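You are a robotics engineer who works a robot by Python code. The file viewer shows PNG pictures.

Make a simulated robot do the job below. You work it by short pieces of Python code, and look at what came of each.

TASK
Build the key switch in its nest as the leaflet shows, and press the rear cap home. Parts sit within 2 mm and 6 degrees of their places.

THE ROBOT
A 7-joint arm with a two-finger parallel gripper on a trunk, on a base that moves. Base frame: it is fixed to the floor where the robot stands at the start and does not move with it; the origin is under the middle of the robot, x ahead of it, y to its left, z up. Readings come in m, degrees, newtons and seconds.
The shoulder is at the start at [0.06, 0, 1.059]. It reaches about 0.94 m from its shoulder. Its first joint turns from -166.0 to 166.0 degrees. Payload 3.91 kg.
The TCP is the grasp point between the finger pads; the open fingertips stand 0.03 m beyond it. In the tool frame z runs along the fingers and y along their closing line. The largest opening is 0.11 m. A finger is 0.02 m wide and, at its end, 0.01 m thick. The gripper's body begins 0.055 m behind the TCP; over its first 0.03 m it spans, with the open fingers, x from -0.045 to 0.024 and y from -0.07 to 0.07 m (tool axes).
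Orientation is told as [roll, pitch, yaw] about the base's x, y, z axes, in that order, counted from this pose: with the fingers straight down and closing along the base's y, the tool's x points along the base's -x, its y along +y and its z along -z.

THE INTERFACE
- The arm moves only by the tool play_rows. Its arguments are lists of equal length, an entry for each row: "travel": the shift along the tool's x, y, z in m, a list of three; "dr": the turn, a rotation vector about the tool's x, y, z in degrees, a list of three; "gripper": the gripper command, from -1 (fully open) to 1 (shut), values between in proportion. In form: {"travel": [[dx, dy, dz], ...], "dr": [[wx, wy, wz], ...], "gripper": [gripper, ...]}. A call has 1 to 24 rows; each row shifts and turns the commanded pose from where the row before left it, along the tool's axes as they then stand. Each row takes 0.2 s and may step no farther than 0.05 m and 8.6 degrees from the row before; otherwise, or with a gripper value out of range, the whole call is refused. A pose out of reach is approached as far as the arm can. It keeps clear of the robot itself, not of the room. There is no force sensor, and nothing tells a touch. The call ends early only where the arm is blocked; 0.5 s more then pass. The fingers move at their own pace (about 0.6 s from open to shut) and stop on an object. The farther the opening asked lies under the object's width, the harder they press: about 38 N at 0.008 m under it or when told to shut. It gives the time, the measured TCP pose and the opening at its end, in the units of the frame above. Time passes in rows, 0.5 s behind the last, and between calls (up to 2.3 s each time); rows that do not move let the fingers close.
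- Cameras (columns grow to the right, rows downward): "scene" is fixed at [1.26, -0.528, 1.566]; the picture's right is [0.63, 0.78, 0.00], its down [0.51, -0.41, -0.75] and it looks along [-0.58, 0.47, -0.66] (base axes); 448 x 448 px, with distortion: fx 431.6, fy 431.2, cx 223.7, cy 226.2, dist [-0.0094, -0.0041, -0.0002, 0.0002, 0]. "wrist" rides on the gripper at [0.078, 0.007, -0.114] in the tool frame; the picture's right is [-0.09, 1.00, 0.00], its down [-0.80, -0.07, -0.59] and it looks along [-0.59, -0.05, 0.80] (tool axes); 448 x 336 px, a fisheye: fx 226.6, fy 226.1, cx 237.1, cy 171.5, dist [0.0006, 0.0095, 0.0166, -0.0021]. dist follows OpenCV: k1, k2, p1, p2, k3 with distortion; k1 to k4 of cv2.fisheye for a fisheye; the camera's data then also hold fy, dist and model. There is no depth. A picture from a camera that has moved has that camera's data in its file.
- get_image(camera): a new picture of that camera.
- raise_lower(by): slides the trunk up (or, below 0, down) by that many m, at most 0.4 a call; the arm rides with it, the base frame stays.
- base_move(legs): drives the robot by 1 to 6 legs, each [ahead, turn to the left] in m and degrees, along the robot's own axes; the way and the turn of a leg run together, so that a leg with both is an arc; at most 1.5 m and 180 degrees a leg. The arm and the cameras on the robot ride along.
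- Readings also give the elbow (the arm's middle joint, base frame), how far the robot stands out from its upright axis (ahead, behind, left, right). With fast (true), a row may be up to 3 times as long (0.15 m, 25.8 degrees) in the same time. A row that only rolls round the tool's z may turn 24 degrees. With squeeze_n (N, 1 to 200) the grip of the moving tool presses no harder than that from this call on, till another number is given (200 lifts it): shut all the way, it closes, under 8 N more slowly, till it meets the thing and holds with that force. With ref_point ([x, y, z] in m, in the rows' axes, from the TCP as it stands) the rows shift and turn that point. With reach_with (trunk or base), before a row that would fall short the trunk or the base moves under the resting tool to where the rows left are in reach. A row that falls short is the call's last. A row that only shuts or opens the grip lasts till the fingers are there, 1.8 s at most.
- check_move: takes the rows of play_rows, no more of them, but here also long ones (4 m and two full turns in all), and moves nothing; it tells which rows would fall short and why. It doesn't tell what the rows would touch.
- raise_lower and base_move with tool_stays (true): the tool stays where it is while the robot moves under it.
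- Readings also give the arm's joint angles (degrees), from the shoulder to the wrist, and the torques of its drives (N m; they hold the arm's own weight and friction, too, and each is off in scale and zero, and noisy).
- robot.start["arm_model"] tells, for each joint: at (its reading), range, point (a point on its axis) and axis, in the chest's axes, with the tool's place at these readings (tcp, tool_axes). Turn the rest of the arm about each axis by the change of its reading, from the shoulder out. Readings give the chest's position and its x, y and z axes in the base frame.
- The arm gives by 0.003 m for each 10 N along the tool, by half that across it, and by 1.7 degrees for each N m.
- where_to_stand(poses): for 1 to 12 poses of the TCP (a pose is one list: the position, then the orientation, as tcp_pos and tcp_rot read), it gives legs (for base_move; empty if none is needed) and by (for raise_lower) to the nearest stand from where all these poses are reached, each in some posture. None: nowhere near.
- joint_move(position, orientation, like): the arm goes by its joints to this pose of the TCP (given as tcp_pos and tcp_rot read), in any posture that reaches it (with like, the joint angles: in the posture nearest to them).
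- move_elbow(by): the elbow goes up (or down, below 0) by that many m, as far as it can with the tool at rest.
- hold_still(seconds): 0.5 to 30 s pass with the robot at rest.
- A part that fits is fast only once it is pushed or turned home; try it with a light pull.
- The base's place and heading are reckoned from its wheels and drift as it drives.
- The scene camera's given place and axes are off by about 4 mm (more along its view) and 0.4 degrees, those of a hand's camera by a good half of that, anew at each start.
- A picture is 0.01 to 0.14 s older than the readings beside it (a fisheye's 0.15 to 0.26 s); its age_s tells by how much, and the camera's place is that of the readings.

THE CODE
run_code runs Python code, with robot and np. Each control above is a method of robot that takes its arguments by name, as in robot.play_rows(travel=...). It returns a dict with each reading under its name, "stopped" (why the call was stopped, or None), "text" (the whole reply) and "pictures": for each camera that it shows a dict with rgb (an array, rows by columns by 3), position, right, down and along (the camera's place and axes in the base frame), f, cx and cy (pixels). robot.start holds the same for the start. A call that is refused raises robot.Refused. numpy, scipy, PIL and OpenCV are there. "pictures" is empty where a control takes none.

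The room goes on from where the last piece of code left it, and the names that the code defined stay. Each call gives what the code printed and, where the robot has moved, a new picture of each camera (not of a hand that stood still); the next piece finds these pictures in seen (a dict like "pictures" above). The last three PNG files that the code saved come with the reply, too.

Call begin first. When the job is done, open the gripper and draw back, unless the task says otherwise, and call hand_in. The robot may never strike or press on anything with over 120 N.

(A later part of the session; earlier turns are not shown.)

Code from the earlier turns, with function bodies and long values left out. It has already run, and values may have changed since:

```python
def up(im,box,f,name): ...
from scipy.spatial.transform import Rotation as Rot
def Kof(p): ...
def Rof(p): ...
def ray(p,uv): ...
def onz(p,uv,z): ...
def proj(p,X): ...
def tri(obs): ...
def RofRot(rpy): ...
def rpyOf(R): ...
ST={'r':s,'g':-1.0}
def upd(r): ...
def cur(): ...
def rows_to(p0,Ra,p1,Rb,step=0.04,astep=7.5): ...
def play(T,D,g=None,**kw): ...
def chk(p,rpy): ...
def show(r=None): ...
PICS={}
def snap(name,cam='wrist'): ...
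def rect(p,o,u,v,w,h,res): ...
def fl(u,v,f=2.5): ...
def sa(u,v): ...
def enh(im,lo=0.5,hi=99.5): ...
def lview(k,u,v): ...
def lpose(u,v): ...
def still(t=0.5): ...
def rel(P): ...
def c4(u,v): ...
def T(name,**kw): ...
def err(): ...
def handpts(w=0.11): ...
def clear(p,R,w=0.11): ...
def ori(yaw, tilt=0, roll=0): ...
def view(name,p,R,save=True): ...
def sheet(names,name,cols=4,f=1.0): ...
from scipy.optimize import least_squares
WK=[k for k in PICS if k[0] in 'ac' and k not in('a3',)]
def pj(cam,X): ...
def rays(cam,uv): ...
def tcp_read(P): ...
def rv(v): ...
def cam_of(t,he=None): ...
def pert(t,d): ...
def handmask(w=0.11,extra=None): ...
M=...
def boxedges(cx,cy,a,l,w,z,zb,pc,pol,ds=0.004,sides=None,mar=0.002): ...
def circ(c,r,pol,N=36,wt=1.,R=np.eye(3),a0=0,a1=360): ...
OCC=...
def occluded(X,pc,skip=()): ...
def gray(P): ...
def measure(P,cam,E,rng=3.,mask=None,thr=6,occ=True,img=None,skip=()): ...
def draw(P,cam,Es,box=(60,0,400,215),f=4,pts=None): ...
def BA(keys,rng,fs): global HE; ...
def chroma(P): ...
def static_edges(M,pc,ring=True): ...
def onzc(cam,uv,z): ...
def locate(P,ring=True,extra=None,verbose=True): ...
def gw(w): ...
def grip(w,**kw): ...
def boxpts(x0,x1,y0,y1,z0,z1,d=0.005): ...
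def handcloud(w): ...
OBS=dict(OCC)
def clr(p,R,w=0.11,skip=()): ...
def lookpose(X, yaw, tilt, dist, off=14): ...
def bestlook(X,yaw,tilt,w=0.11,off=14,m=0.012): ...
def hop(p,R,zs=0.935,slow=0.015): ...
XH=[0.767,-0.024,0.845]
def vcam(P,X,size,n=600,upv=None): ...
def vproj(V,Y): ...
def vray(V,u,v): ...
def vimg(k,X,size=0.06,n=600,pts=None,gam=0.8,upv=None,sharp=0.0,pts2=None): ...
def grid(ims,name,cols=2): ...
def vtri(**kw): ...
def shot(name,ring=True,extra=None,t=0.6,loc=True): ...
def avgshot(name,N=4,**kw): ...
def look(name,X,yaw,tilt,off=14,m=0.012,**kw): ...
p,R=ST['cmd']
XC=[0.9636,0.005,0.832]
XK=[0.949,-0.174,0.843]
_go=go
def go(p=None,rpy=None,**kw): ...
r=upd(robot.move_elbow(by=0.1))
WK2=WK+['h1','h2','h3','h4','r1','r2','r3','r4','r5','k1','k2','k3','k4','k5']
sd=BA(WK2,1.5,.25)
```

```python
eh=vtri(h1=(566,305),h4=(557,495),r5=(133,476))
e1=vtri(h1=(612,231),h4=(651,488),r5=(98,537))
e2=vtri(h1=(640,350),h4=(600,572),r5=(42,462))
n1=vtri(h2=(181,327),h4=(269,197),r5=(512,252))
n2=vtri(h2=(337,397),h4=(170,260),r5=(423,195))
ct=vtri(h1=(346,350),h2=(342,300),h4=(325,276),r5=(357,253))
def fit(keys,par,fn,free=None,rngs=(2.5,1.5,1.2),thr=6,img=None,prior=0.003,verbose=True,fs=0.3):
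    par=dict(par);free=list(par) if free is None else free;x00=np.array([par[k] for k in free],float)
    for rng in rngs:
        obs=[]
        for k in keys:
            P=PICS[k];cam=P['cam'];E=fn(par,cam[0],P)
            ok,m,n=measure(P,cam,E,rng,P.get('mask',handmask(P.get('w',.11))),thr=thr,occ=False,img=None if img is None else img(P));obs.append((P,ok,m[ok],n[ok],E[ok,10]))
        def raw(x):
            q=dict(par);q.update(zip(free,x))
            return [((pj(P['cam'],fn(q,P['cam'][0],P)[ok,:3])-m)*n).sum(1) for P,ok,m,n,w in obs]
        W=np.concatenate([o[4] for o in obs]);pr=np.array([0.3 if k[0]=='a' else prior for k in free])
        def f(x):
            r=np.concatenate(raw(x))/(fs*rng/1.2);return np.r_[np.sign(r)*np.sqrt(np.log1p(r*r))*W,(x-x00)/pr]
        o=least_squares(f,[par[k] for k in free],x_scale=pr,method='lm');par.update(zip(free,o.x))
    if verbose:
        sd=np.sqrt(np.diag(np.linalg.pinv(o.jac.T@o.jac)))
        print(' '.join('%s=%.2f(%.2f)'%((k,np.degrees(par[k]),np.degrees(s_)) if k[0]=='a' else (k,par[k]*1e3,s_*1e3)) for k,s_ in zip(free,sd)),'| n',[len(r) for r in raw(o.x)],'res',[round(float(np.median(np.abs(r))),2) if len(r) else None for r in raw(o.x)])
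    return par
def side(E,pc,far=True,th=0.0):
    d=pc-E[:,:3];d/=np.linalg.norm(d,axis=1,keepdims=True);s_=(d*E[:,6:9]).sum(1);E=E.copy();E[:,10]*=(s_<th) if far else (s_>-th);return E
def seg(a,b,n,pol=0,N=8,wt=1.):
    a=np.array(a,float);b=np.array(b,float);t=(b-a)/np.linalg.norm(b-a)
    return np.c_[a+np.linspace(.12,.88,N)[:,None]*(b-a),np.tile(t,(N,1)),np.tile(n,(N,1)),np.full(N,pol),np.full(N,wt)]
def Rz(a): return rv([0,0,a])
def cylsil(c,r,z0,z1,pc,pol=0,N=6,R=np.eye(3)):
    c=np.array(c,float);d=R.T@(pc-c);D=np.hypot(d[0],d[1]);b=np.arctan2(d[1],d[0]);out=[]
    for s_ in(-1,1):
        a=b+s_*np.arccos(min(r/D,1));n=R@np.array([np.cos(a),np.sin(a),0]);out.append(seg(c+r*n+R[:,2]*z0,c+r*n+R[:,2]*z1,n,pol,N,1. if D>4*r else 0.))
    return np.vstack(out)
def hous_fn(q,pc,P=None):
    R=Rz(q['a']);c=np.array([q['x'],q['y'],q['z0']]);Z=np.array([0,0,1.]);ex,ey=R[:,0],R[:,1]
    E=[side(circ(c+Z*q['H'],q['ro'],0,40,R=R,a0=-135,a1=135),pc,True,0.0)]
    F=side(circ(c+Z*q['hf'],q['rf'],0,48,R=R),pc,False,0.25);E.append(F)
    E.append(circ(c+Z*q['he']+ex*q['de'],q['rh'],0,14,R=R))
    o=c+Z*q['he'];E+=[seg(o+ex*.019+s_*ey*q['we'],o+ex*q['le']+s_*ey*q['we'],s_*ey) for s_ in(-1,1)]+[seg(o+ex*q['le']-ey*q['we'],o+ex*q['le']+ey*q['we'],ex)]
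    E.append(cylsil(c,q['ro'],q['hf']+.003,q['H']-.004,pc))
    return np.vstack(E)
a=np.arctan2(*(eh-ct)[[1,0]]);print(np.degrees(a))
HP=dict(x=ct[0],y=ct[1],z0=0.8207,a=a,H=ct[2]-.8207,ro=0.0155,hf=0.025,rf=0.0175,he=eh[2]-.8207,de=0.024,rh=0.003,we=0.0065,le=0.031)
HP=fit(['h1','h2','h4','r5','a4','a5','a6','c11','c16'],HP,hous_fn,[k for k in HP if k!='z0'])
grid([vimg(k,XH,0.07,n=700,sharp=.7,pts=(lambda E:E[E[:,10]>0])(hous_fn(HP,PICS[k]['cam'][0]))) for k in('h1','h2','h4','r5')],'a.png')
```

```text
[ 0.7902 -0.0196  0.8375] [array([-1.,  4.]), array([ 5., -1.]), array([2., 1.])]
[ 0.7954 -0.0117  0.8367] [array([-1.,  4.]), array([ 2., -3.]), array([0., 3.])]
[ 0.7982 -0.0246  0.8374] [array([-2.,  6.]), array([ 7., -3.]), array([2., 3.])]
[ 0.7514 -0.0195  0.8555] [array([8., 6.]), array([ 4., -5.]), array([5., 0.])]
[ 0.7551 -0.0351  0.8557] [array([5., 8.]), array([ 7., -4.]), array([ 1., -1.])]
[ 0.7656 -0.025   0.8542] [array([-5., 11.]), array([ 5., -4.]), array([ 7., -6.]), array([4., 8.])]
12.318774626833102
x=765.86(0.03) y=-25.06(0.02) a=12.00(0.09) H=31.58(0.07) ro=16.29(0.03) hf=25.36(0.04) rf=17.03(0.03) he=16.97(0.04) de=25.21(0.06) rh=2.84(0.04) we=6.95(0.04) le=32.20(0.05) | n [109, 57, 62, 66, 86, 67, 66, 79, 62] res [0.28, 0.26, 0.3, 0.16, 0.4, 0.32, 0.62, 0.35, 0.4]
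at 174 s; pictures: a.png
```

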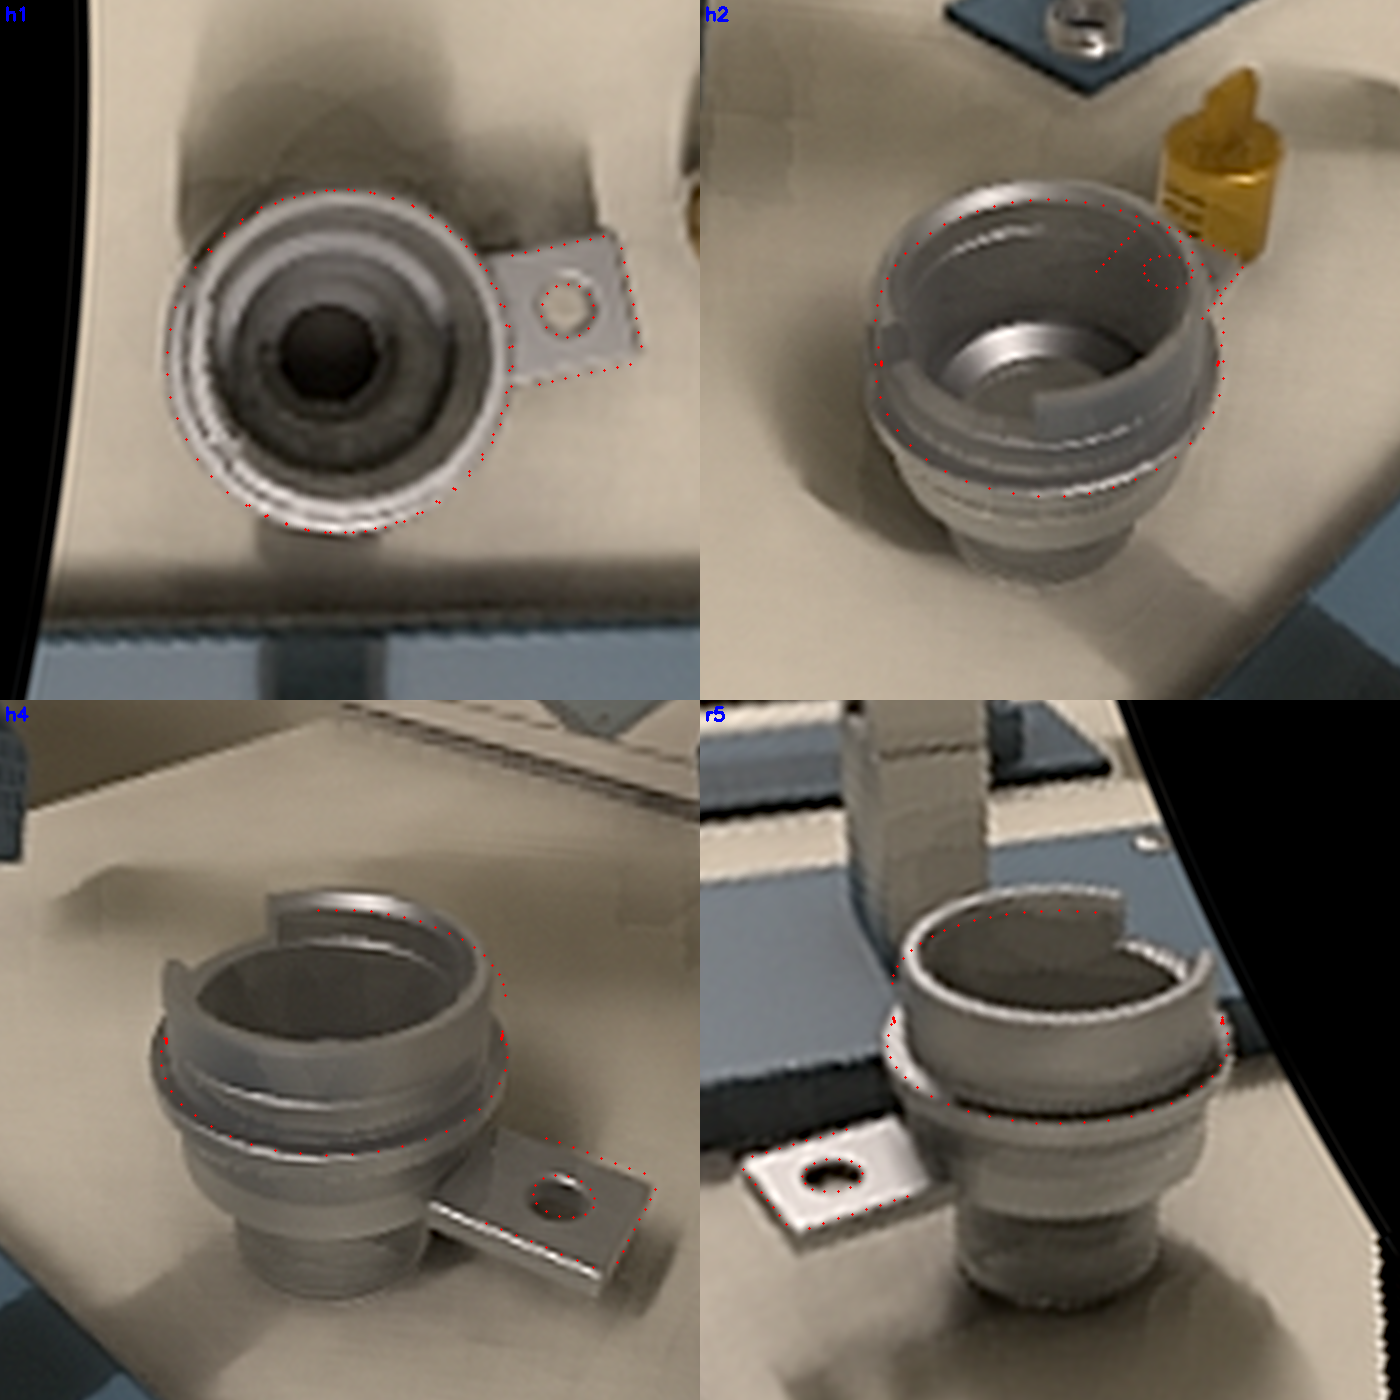

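```python
HP.update(H=0.0348,ro=0.0153,rf=0.0174,hf=0.0245,x=0.7656)
HP=fit(['h1','h2','h4','r5','a4','a5','a6','c11','c16'],HP,hous_fn,[k for k in HP if k!='z0'],rngs=(1.2,1.0))
def rings(c,L,N=60): return np.vstack([circ(np.array(c)+[0,0,z],r,0,N) for r,z in L])
c=[HP['x'],HP['y'],HP['z0']]
G=rings(c,[(0.0105,0.0),(0.0150,0.013),(0.013,0.0305),(0.0115,0.0165),(0.0085,0.013),(0.0055,0.002)],40)
grid([vimg(k,[c[0],c[1],0.84],0.05,n=700,sharp=.7,pts=(lambda E:E[E[:,10]>0])(hous_fn(HP,PICS[k]['cam'][0])),pts2=G) for k in('h1','h2','h4','a4')],'a.png')
grid([vimg(k,[c[0],c[1],0.84],0.05,n=600,sharp=.7,gam=.6) for k in('h1','a4','a5','a6','c9','c13')],'b.png',3)
```

```text
x=765.64(0.03) y=-24.84(0.02) a=11.41(0.08) H=34.25(0.06) ro=15.66(0.03) hf=24.63(0.07) rf=17.28(0.02) he=16.96(0.04) de=25.39(0.05) rh=2.87(0.03) we=6.92(0.03) le=32.39(0.04) | n [101, 40, 37, 64, 83, 66, 64, 87, 53] res [0.33, 0.26, 0.4, 0.22, 0.25, 0.3, 0.27, 0.24, 0.42]
at 174 s; pictures: a.png, b.png
```

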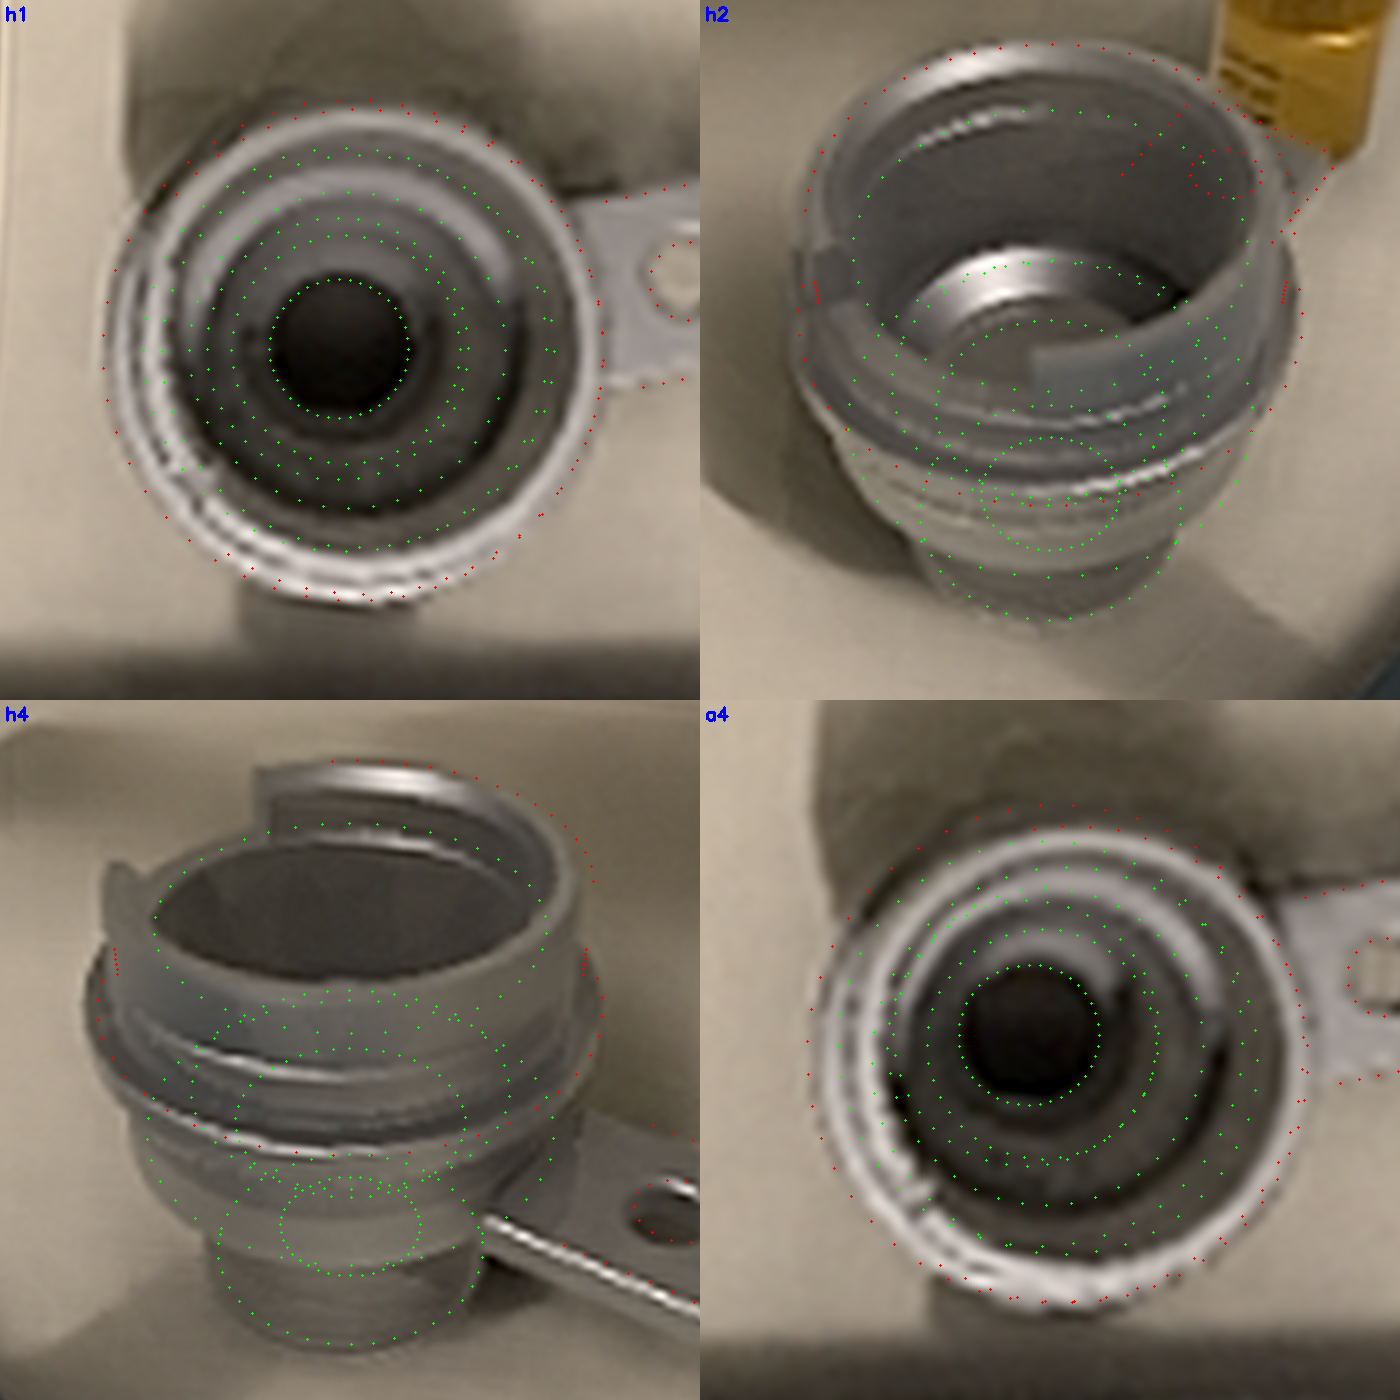

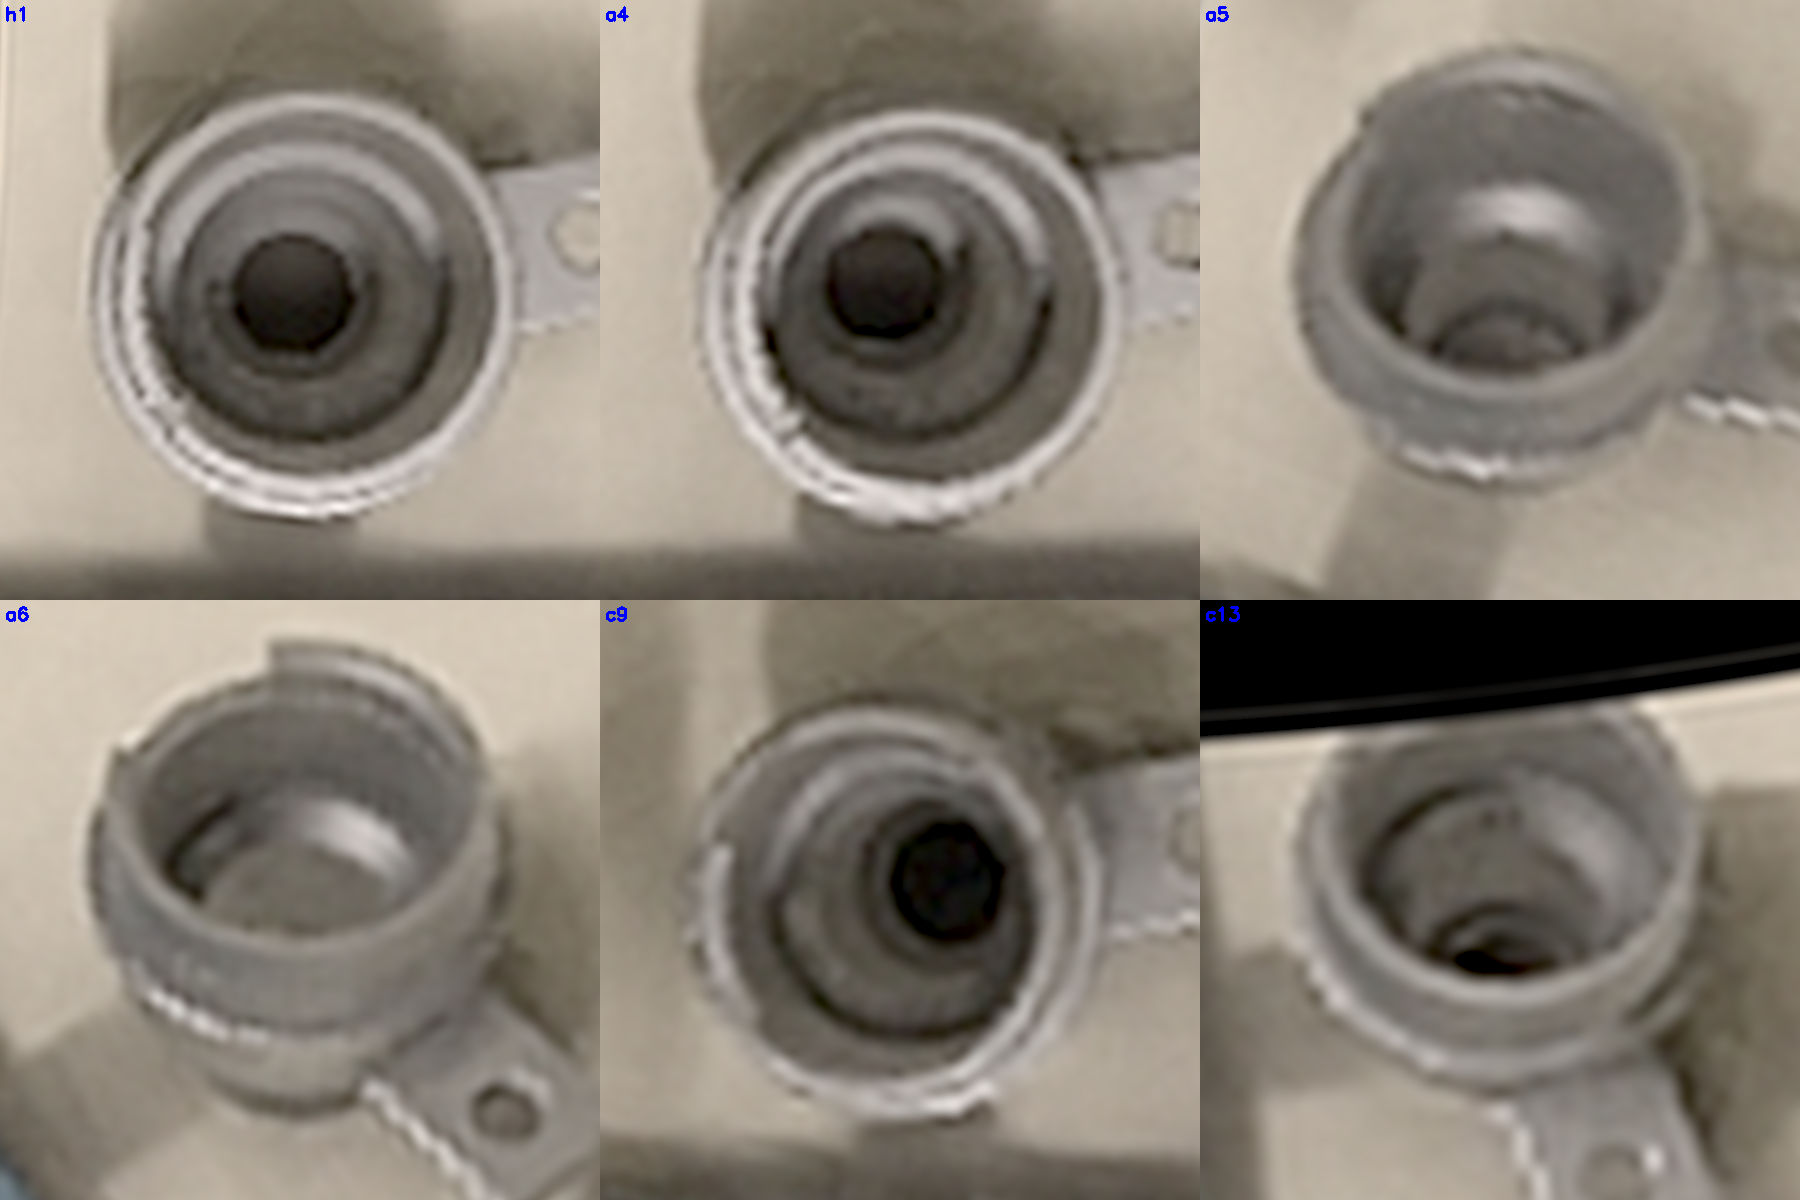

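```python
def pin_fn(q,pc,P=None):
    return cylsil([q['x'],q['y'],0.83],q['r'],0.004,0.019,pc,N=10)
PP=fit(['k3','c16','a6','c11','c8','c7','c10','c2'],dict(x=0.973,y=-0.0831,r=0.0018),pin_fn,rngs=(1.5,1.2))
print(np.degrees(np.arctan2(PP['y']-M['ry'],PP['x']-M['rx'])),PP['x']-M['rx'])
G=np.vstack([rings([M['rx'],M['ry'],0.83],[(0.018,0.0132),(0.013,0.0132),(0.011,0.011),(0.011,0)],40),rings([PP['x'],PP['y'],0.83],[(PP['r'],0),(PP['r'],.023)],8)])
grid([vimg(k,[0.955,-0.083,0.84],0.06,n=600,sharp=.7,pts2=G) for k in('k3','c16','a1','k5')],'a.png')
def servo(pt,Rt,name='sv',tol=0.00025,it=5,ring=True,extra=None,rtol=0.25,gain=1.0):
    for i in range(it):
        P=shot(name,ring,extra);p,R=P['t'];e=np.array(pt)-p;er=Rot.from_matrix(Rt@R.T).as_rotvec()
        print('   e',(e*1e3).round(2),np.degrees(er).round(2))
        if (np.abs(e[:2]).max()<tol and abs(e[2])<2*tol and np.degrees(np.abs(er)).max()<rtol) or i==it-1: break
        pc,Rc=ST['cmd'];go(pc+gain*e,rv(er*gain)@Rc)
    return P
grip(0.043)
Rh=ori(11.5);ph=np.array([HP['x'],HP['y'],0.8207+0.0275+0.03])
print(clr(ph,Rh,0.043,skip=('hous',)))
hop(ph+[0,0,0.02],Rh)
P=servo(ph+[0,0,0.02],Rh,'g1')
```

```text
x=972.65(0.07) y=-83.07(0.05) r=1.77(0.04) | n [16, 13, 15, 13, 17, 12, 10, 0] res [0.65, 0.19, 0.19, 0.14, 0.1, 0.29, 0.06, None]
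0.5553041410105097 0.02458870764068355
width 0.0427
[('fork', 0.0004), ('plate', 0.0172), ('table', 0.0272)]
g1 w 0.0427 loc n 64 res 0.12 tcp [ 0.767  -0.0233  0.8989] rpy [ 0.    0.01 11.44] d [0.5  0.02 0.07] sd [0.28 0.2  0.39]
   e [-1.33 -1.53 -0.66] [ 0.   -0.01  0.06]
g1 w 0.0427 loc n 61 res 0.16 tcp [ 0.7651 -0.0246  0.898 ] rpy [-0.04  0.01 11.4 ] d [ 0.83 -0.09  0.37] sd [0.36 0.21 0.42]
   e [ 0.58 -0.2   0.2 ] [ 0.04 -0.01  0.1 ]
g1 w 0.0427 loc n 61 res 0.15 tcp [ 0.765  -0.0246  0.898 ] rpy [-0.04  0.01 11.4 ] d [ 0.81 -0.1   0.37] sd [0.36 0.21 0.42]
   e [ 0.6  -0.19  0.19] [ 0.04 -0.01  0.1 ]
g1 w 0.0427 loc n 61 res 0.13 tcp [ 0.7666 -0.025   0.8984] rpy [ 0.01  0.   11.43] d [ 0.1  -1.09 -0.03] sd [0.26 0.22 0.44]
   e [-0.95  0.19 -0.18] [-0.01 -0.01  0.07]
g1 w 0.0427 loc n 61 res 0.16 tcp [ 0.7653 -0.0259  0.8976] rpy [ 0.04 -0.06 11.91] d [ 0.38 -0.23  0.18] sd [0.34 0.21 0.42]
   e [0.31 1.06 0.59] [-0.05  0.05 -0.41]
at 183 s; pictures: scene, wrist, a.png
```

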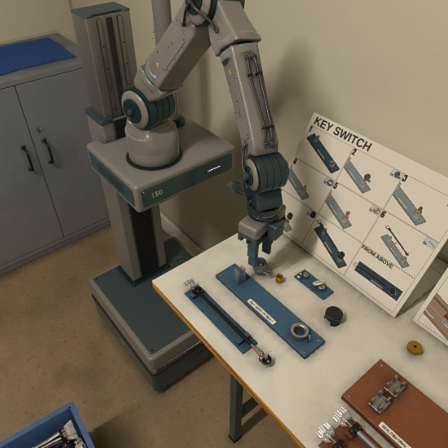

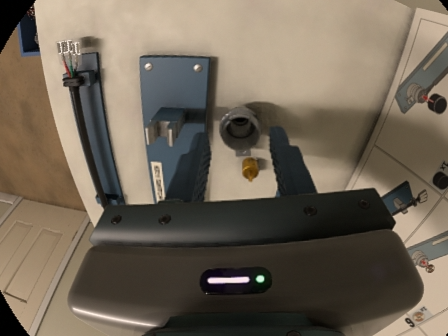

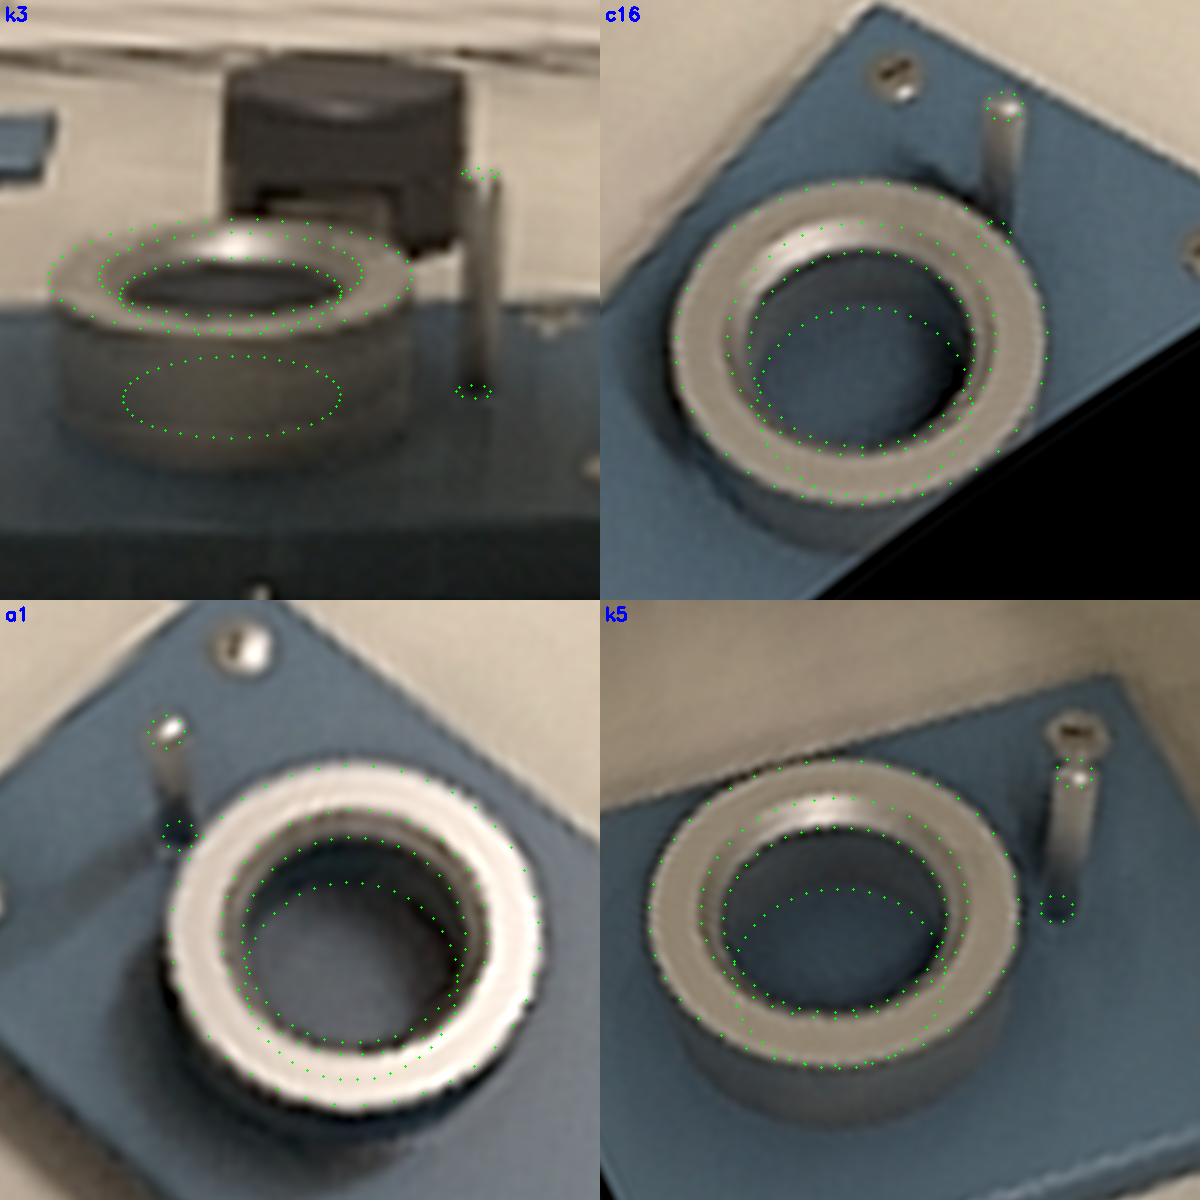

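```python
def servo(pt,Rt,name='sv',tol=0.0003,it=5,ring=True,extra=None,rtol=0.4,gain=0.9,up_=0.01,first=True):
    for i in range(it):
        if i==0 and first:
            pc,Rc=ST['cmd'];go(pc+[0,0,up_],Rc,step=0.01);go(pc,Rc,step=0.004)
        P=shot(name,ring,extra);p,R=P['t'];e=np.array(pt)-p;er=Rot.from_matrix(Rt@R.T).as_rotvec()
        print('   e',(e*1e3).round(2),np.degrees(er).round(2))
        if (np.abs(e[:2]).max()<tol and abs(e[2])<2*tol and np.degrees(np.abs(er)).max()<rtol) or i==it-1: break
        pc,Rc=ST['cmd'];pc=pc+gain*e;Rc=rv(er*gain*0.6)@Rc
        go(pc+[0,0,up_],Rc,step=0.01);go(pc,Rc,step=0.004)
    return P
P=servo(ph+[0,0,0.02],Rh,'g1',tol=0.0001,it=6)
XF=[0.765,-0.084,0.865]
grid([vimg(k,XF,0.06,n=600,sharp=.7) for k in('g1','a4','a5','h4','c11','c16')],'a.png',3)
```

```text
g1 w 0.0427 loc n 61 res 0.18 tcp [ 0.7657 -0.0257  0.8983] rpy [ 0.03 -0.01 11.91] d [ 0.15 -0.13 -0.08] sd [0.3  0.21 0.41]
   e [-0.02  0.83 -0.08] [-0.03  0.   -0.41]
g1 w 0.0427 loc n 61 res 0.14 tcp [ 0.7648 -0.0239  0.8975] rpy [ 0.05 -0.03 11.41] d [ 0.38  0.44 -0.18] sd [0.33 0.21 0.41]
   e [ 0.84 -0.92  0.68] [-0.06  0.02  0.09]
g1 w 0.0427 loc n 61 res 0.14 tcp [ 0.7662 -0.0254  0.8983] rpy [ 0.04  0.   11.45] d [ 0.04 -0.24 -0.06] sd [0.34 0.21 0.41]
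   e [-0.55  0.61 -0.09] [-0.04 -0.01  0.05]
g1 w 0.0427 loc n 61 res 0.14 tcp [ 0.766  -0.0247  0.8981] rpy [ 0.05 -0.04 11.44] d [0.51 0.31 0.08] sd [0.34 0.21 0.42]
   e [-0.33 -0.12  0.12] [-0.06  0.03  0.06]
g1 w 0.0427 loc n 61 res 0.15 tcp [ 0.765  -0.0254  0.8995] rpy [ 0.04 -0.05 11.4 ] d [ 0.74 -0.19  0.47] sd [0.34 0.21 0.42]
   e [ 0.67  0.53 -1.33] [-0.05  0.04  0.1 ]
g1 w 0.0427 loc n 61 res 0.11 tcp [ 0.7658 -0.0246  0.8977] rpy [ 0.02 -0.01 11.44] d [ 0.07 -0.89  0.1 ] sd [0.33 0.21 0.41]
   e [-0.17 -0.23  0.46] [-0.02  0.    0.06]
at 196 s; pictures: scene, wrist, a.png
```

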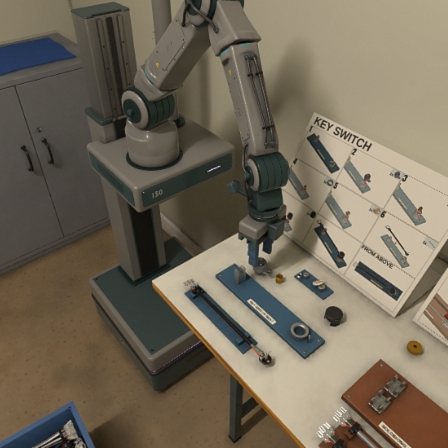

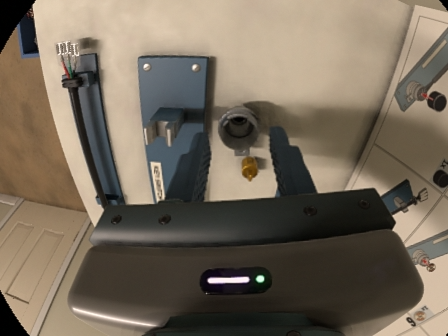

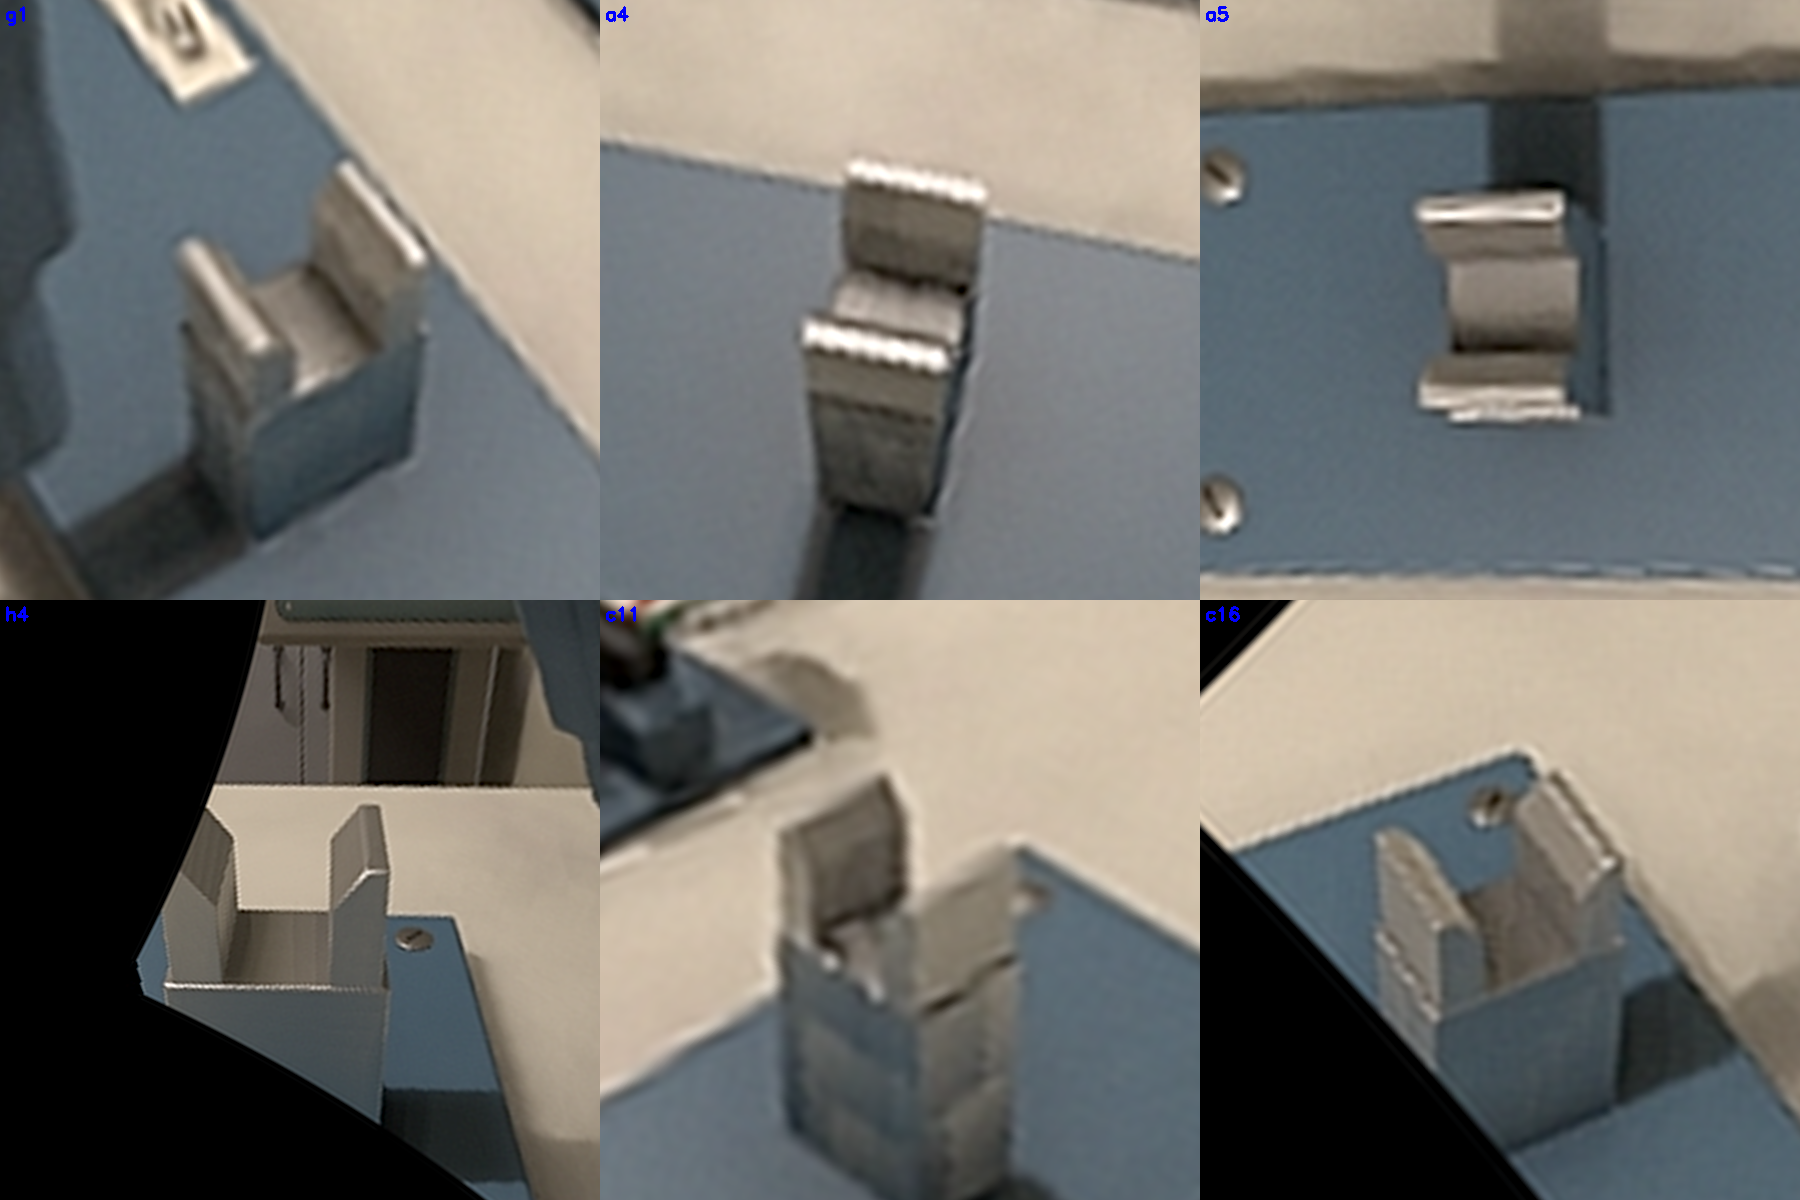

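```python
f1=vtri(g1=(263,345),a5=(217,208),c16=(352,172))
f2=vtri(g1=(188,246),a5=(361,205),h4=(376,272),c16=(413,262))
f3=vtri(g1=(418,258),a5=(222,392),c16=(185,232))
f4=vtri(h4=(330,385),c16=(385,358),a5=(378,257))
OBS['fork']=(0.765,-0.0842,0.0125,0.83,0.878)
go(ST['cmd'][0]-[0,0,0.02],None,step=0.004)
P=shot('g2')
HQ=fit(['g2'],HP,hous_fn,['x','y'],rngs=(1.5,1.2))
grid([vimg(k,[HP['x'],HP['y'],0.85],0.08,n=700,sharp=.7,pts=(lambda E:E[E[:,10]>0])(hous_fn(HP,PICS[k]['cam'][0]))) for k in('g2',)],'a.png',1)
print(ph)
```

```text
[ 0.7584 -0.0755  0.8733] [array([-3., -0.]), array([ 0., -3.]), array([-6.,  1.])]
[ 0.7721 -0.076   0.8727] [array([ 3., -4.]), array([-2.,  2.]), array([15., -2.]), array([-5.,  5.])]
[ 0.7588 -0.0934  0.8732] [array([-1., -1.]), array([-2., -0.]), array([-0.,  1.])]
[ 0.7729 -0.0796  0.8614] [array([14., -5.]), array([-10.,   4.]), array([5., 2.])]
g2 w 0.0427 loc n 48 res 0.10 tcp [ 0.7661 -0.0252  0.8775] rpy [ 0.03  0.01 11.44] d [ 0.33 -0.78  0.62] sd [0.22 0.24 0.45]
x=765.85(0.07) y=-24.56(0.06) | n [52] res [0.18]
[ 0.7656 -0.0248  0.8782]
at 198 s; pictures: scene, wrist, a.png
```

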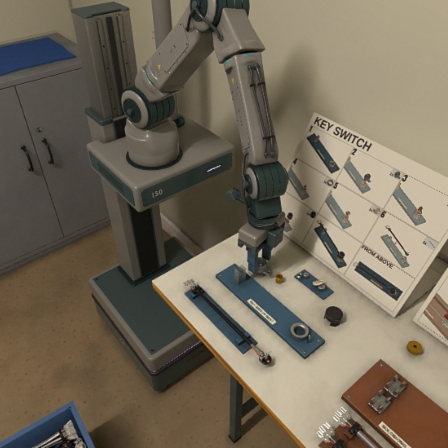

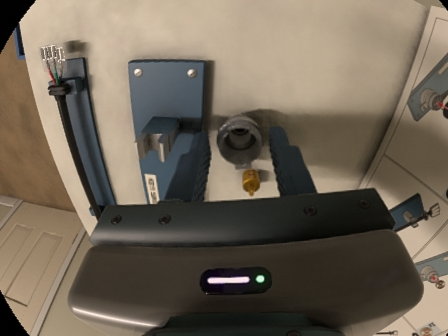

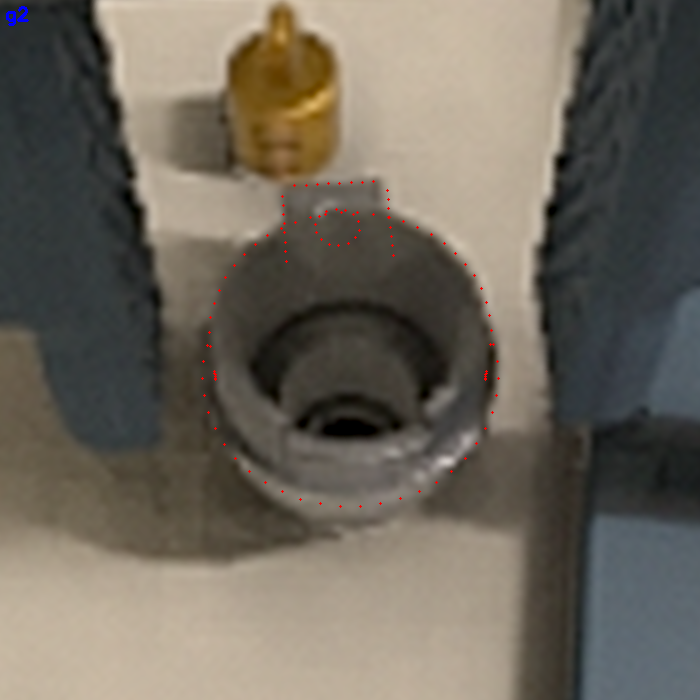

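```python
def close(n):
    r=play([[0,0,0]],[[0,0,0]],1.0,squeeze_n=n);r=still(0.8);print('closed',r['width'])
close(20)
P=avgshot('g3')
OCC.pop('hous');OBS.pop('hous')
go(ST['cmd'][0]+[0,0,0.015],None,step=0.005)
P=avgshot('g4')
def carry(q,t0,t1):
    # pose dict moved with the tool (yaw only)
    q=dict(q);X=t1[0]+t1[1]@t0[1].T@(np.array([q['x'],q['y'],q['z0']])-t0[0]);q.update(x=X[0],y=X[1],z0=X[2]);dR=t1[1]@t0[1].T;q['a']+=np.arctan2(dR[1,0],dR[0,0]);return q
H3=fit(['g3'],HP,hous_fn,['x','y'],rngs=(1.5,1.2))
H4=carry(H3,PICS['g3']['t'],PICS['g4']['t'])
act=lambda E:E[E[:,10]>0]
grid([vimg(k,[q['x'],q['y'],q['z0']+.025],0.06,n=700,sharp=.7,pts=act(hous_fn(q,PICS[k]['cam'][0]))) for k,q in(('g3',H3),('g4',H4))],'a.png',2)
```

```text
closed 0.0305
g3 w 0.0305 loc n 52 res 0.12 tcp [ 0.7661 -0.0251  0.8777] rpy [-0.08  0.02 11.84] d [0.88 0.62 0.1 ] sd [0.28 0.23 0.45]
g4 w 0.0305 loc n 68 res 0.13 tcp [ 0.7659 -0.0242  0.8931] rpy [ 0.   -0.   11.83] d [ 0.31 -0.46  0.11] sd [0.32 0.2  0.4 ]
x=765.65(0.08) y=-24.80(0.10) | n [34] res [0.2]
at 202 s; pictures: scene, wrist, a.png
```

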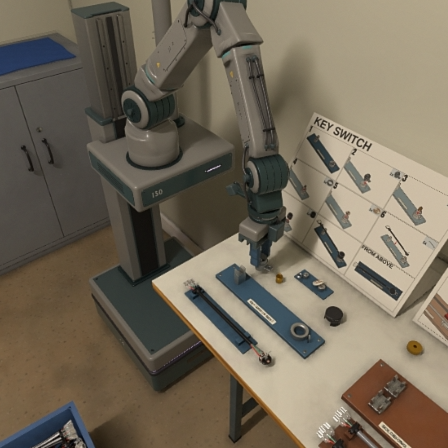

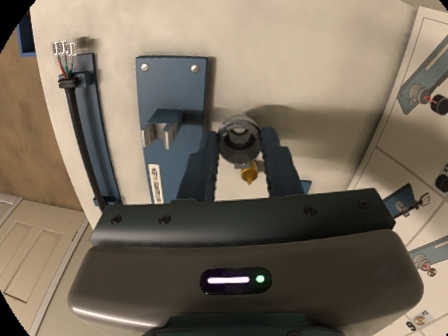

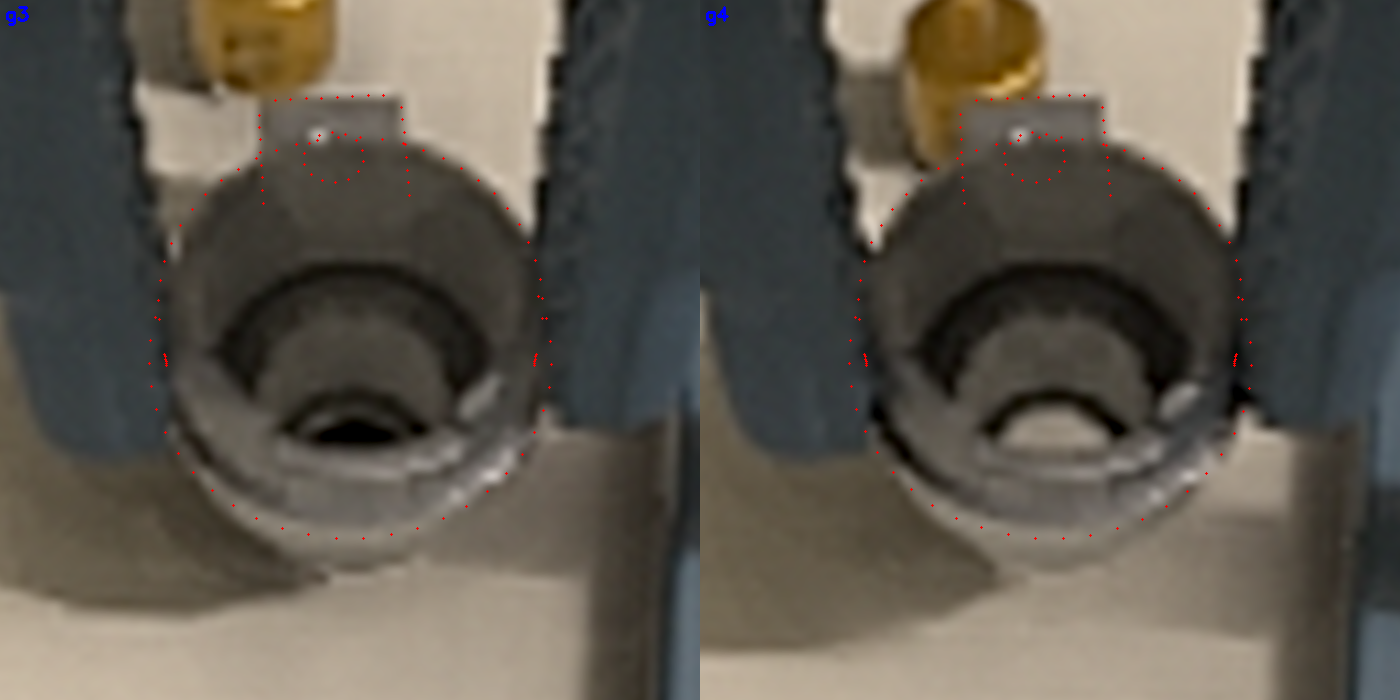

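```python
def inhand(c,Rp,t): return t[1].T@(np.array(c)-t[0]),t[1].T@Rp
def tool_for(c,Rp,ih):
    Rt=Rp@ih[1].T;return np.array(c)-Rt@ih[0],Rt
def hull(ih,r,z0,z1): return np.vstack([ih[0]+(circ([0,0,z],r,0,12)[:,:3])@ih[1].T for z in(z0,z1)])
IH=inhand([H3['x'],H3['y'],H3['z0']],Rz(np.radians(11.75)),PICS['g3']['t']);print(IH)
NA=0.0068
NEST=np.array([M['rx'],M['ry'],M['pz']])
ex=np.vstack([hull(IH,0.018,0.012,0.036),hull(IH,0.011,0,0.01),IH[0]+np.array([[.033,.008,.017],[.033,-.008,.017]])@IH[1].T])
pt,Rt=tool_for(NEST+[0,0,0.018],Rz(NA),IH);print(pt,rpyOf(Rt))
go(ST['cmd'][0]+[0,0,0.045],None,step=0.015)
go([pt[0],pt[1],0.938],Rt,step=0.03)
go(pt+[0,0,0.01],Rt,step=0.01);go(pt,Rt,step=0.004)
P=servo(pt,Rt,'n1',extra=ex,gain=0.6,it=6,first=False)
H5=carry(H3,PICS['g3']['t'],P['t']);print(H5)
grid([vimg('n1',NEST+[0,0,.03],0.08,n=800,sharp=.7,pts=act(hous_fn(H5,P['cam'][0])),pts2=static_edges(M,P['cam'][0]))],'a.png',1)
S=snap('s','scene');up(S['rgb'],(260,280,340,360),9,'b.png')
```

```text
(array([0.0003, 0.0004, 0.057 ]), array([[-1.    , -0.0017,  0.0003],
       [-0.0017,  1.    , -0.0013],
       [-0.0003, -0.0013, -1.    ]]))
[ 0.9484 -0.0837  0.905 ] [-0.075   0.0172  0.4843]
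n1 w 0.0305 loc n 120 res 0.10 tcp [ 0.9495 -0.0824  0.906 ] rpy [-0.27  0.02  0.62] d [0.15 0.04 0.16] sd [0.14 0.11 0.2 ]
   e [-1.14 -1.23 -1.01] [ 0.2  -0.   -0.13]
n1 w 0.0305 loc n 119 res 0.10 tcp [ 0.9478 -0.0821  0.905 ] rpy [-0.23  0.07  0.59] d [0.05 0.56 0.49] sd [0.14 0.11 0.19]
   e [ 0.57 -1.58 -0.03] [ 0.16 -0.05 -0.1 ]
n1 w 0.0305 loc n 120 res 0.12 tcp [ 0.9484 -0.0843  0.9051] rpy [ 0.12 -0.19  0.56] d [-0.13 -0.33  0.47] sd [0.14 0.11 0.2 ]
   e [-0.02  0.59 -0.11] [-0.2   0.2  -0.07]
n1 w 0.0305 loc n 121 res 0.10 tcp [ 0.949  -0.0838  0.9054] rpy [ 0.11 -0.21  0.55] d [-0.    0.   -0.01] sd [0.14 0.11 0.19]
   e [-0.62  0.12 -0.39] [-0.19  0.22 -0.06]
n1 w 0.0305 loc n 121 res 0.11 tcp [ 0.948  -0.0838  0.905 ] rpy [-0.28  0.14  0.04] d [ 0.14  0.34 -0.63] sd [0.14 0.11 0.2 ]
   e [0.36 0.1  0.01] [ 0.21 -0.12  0.44]
n1 w 0.0305 loc n 124 res 0.11 tcp [ 0.9486 -0.0836  0.9052] rpy [-0.22  0.14  0.58] d [ 0.22  1.6  -0.1 ] sd [0.14 0.11 0.19]
   e [-0.25 -0.07 -0.25] [ 0.15 -0.12 -0.09]
{'x': np.float64(0.9481839406673922), 'y': np.float64(-0.08337892593390261), 'z0': np.float64(0.8482416158657383), 'a': np.float64(0.002528252033663081), 'H': np.float64(0.034248820811291686), 'ro': np.float64(0.015660241758099276), 'hf': np.float64(0.024629351323011184), 'rf': np.float64(0.017282449986866125), 'he': np.float64(0.016964048501220484), 'de': np.float64(0.025393881218075735), 'rh': np.float64(0.0028748950275569937), 'we': np.float64(0.006920591391410153), 'le': np.float64(0.0323850411056156)}
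at 219 s; pictures: scene, wrist, a.png, b.png
```

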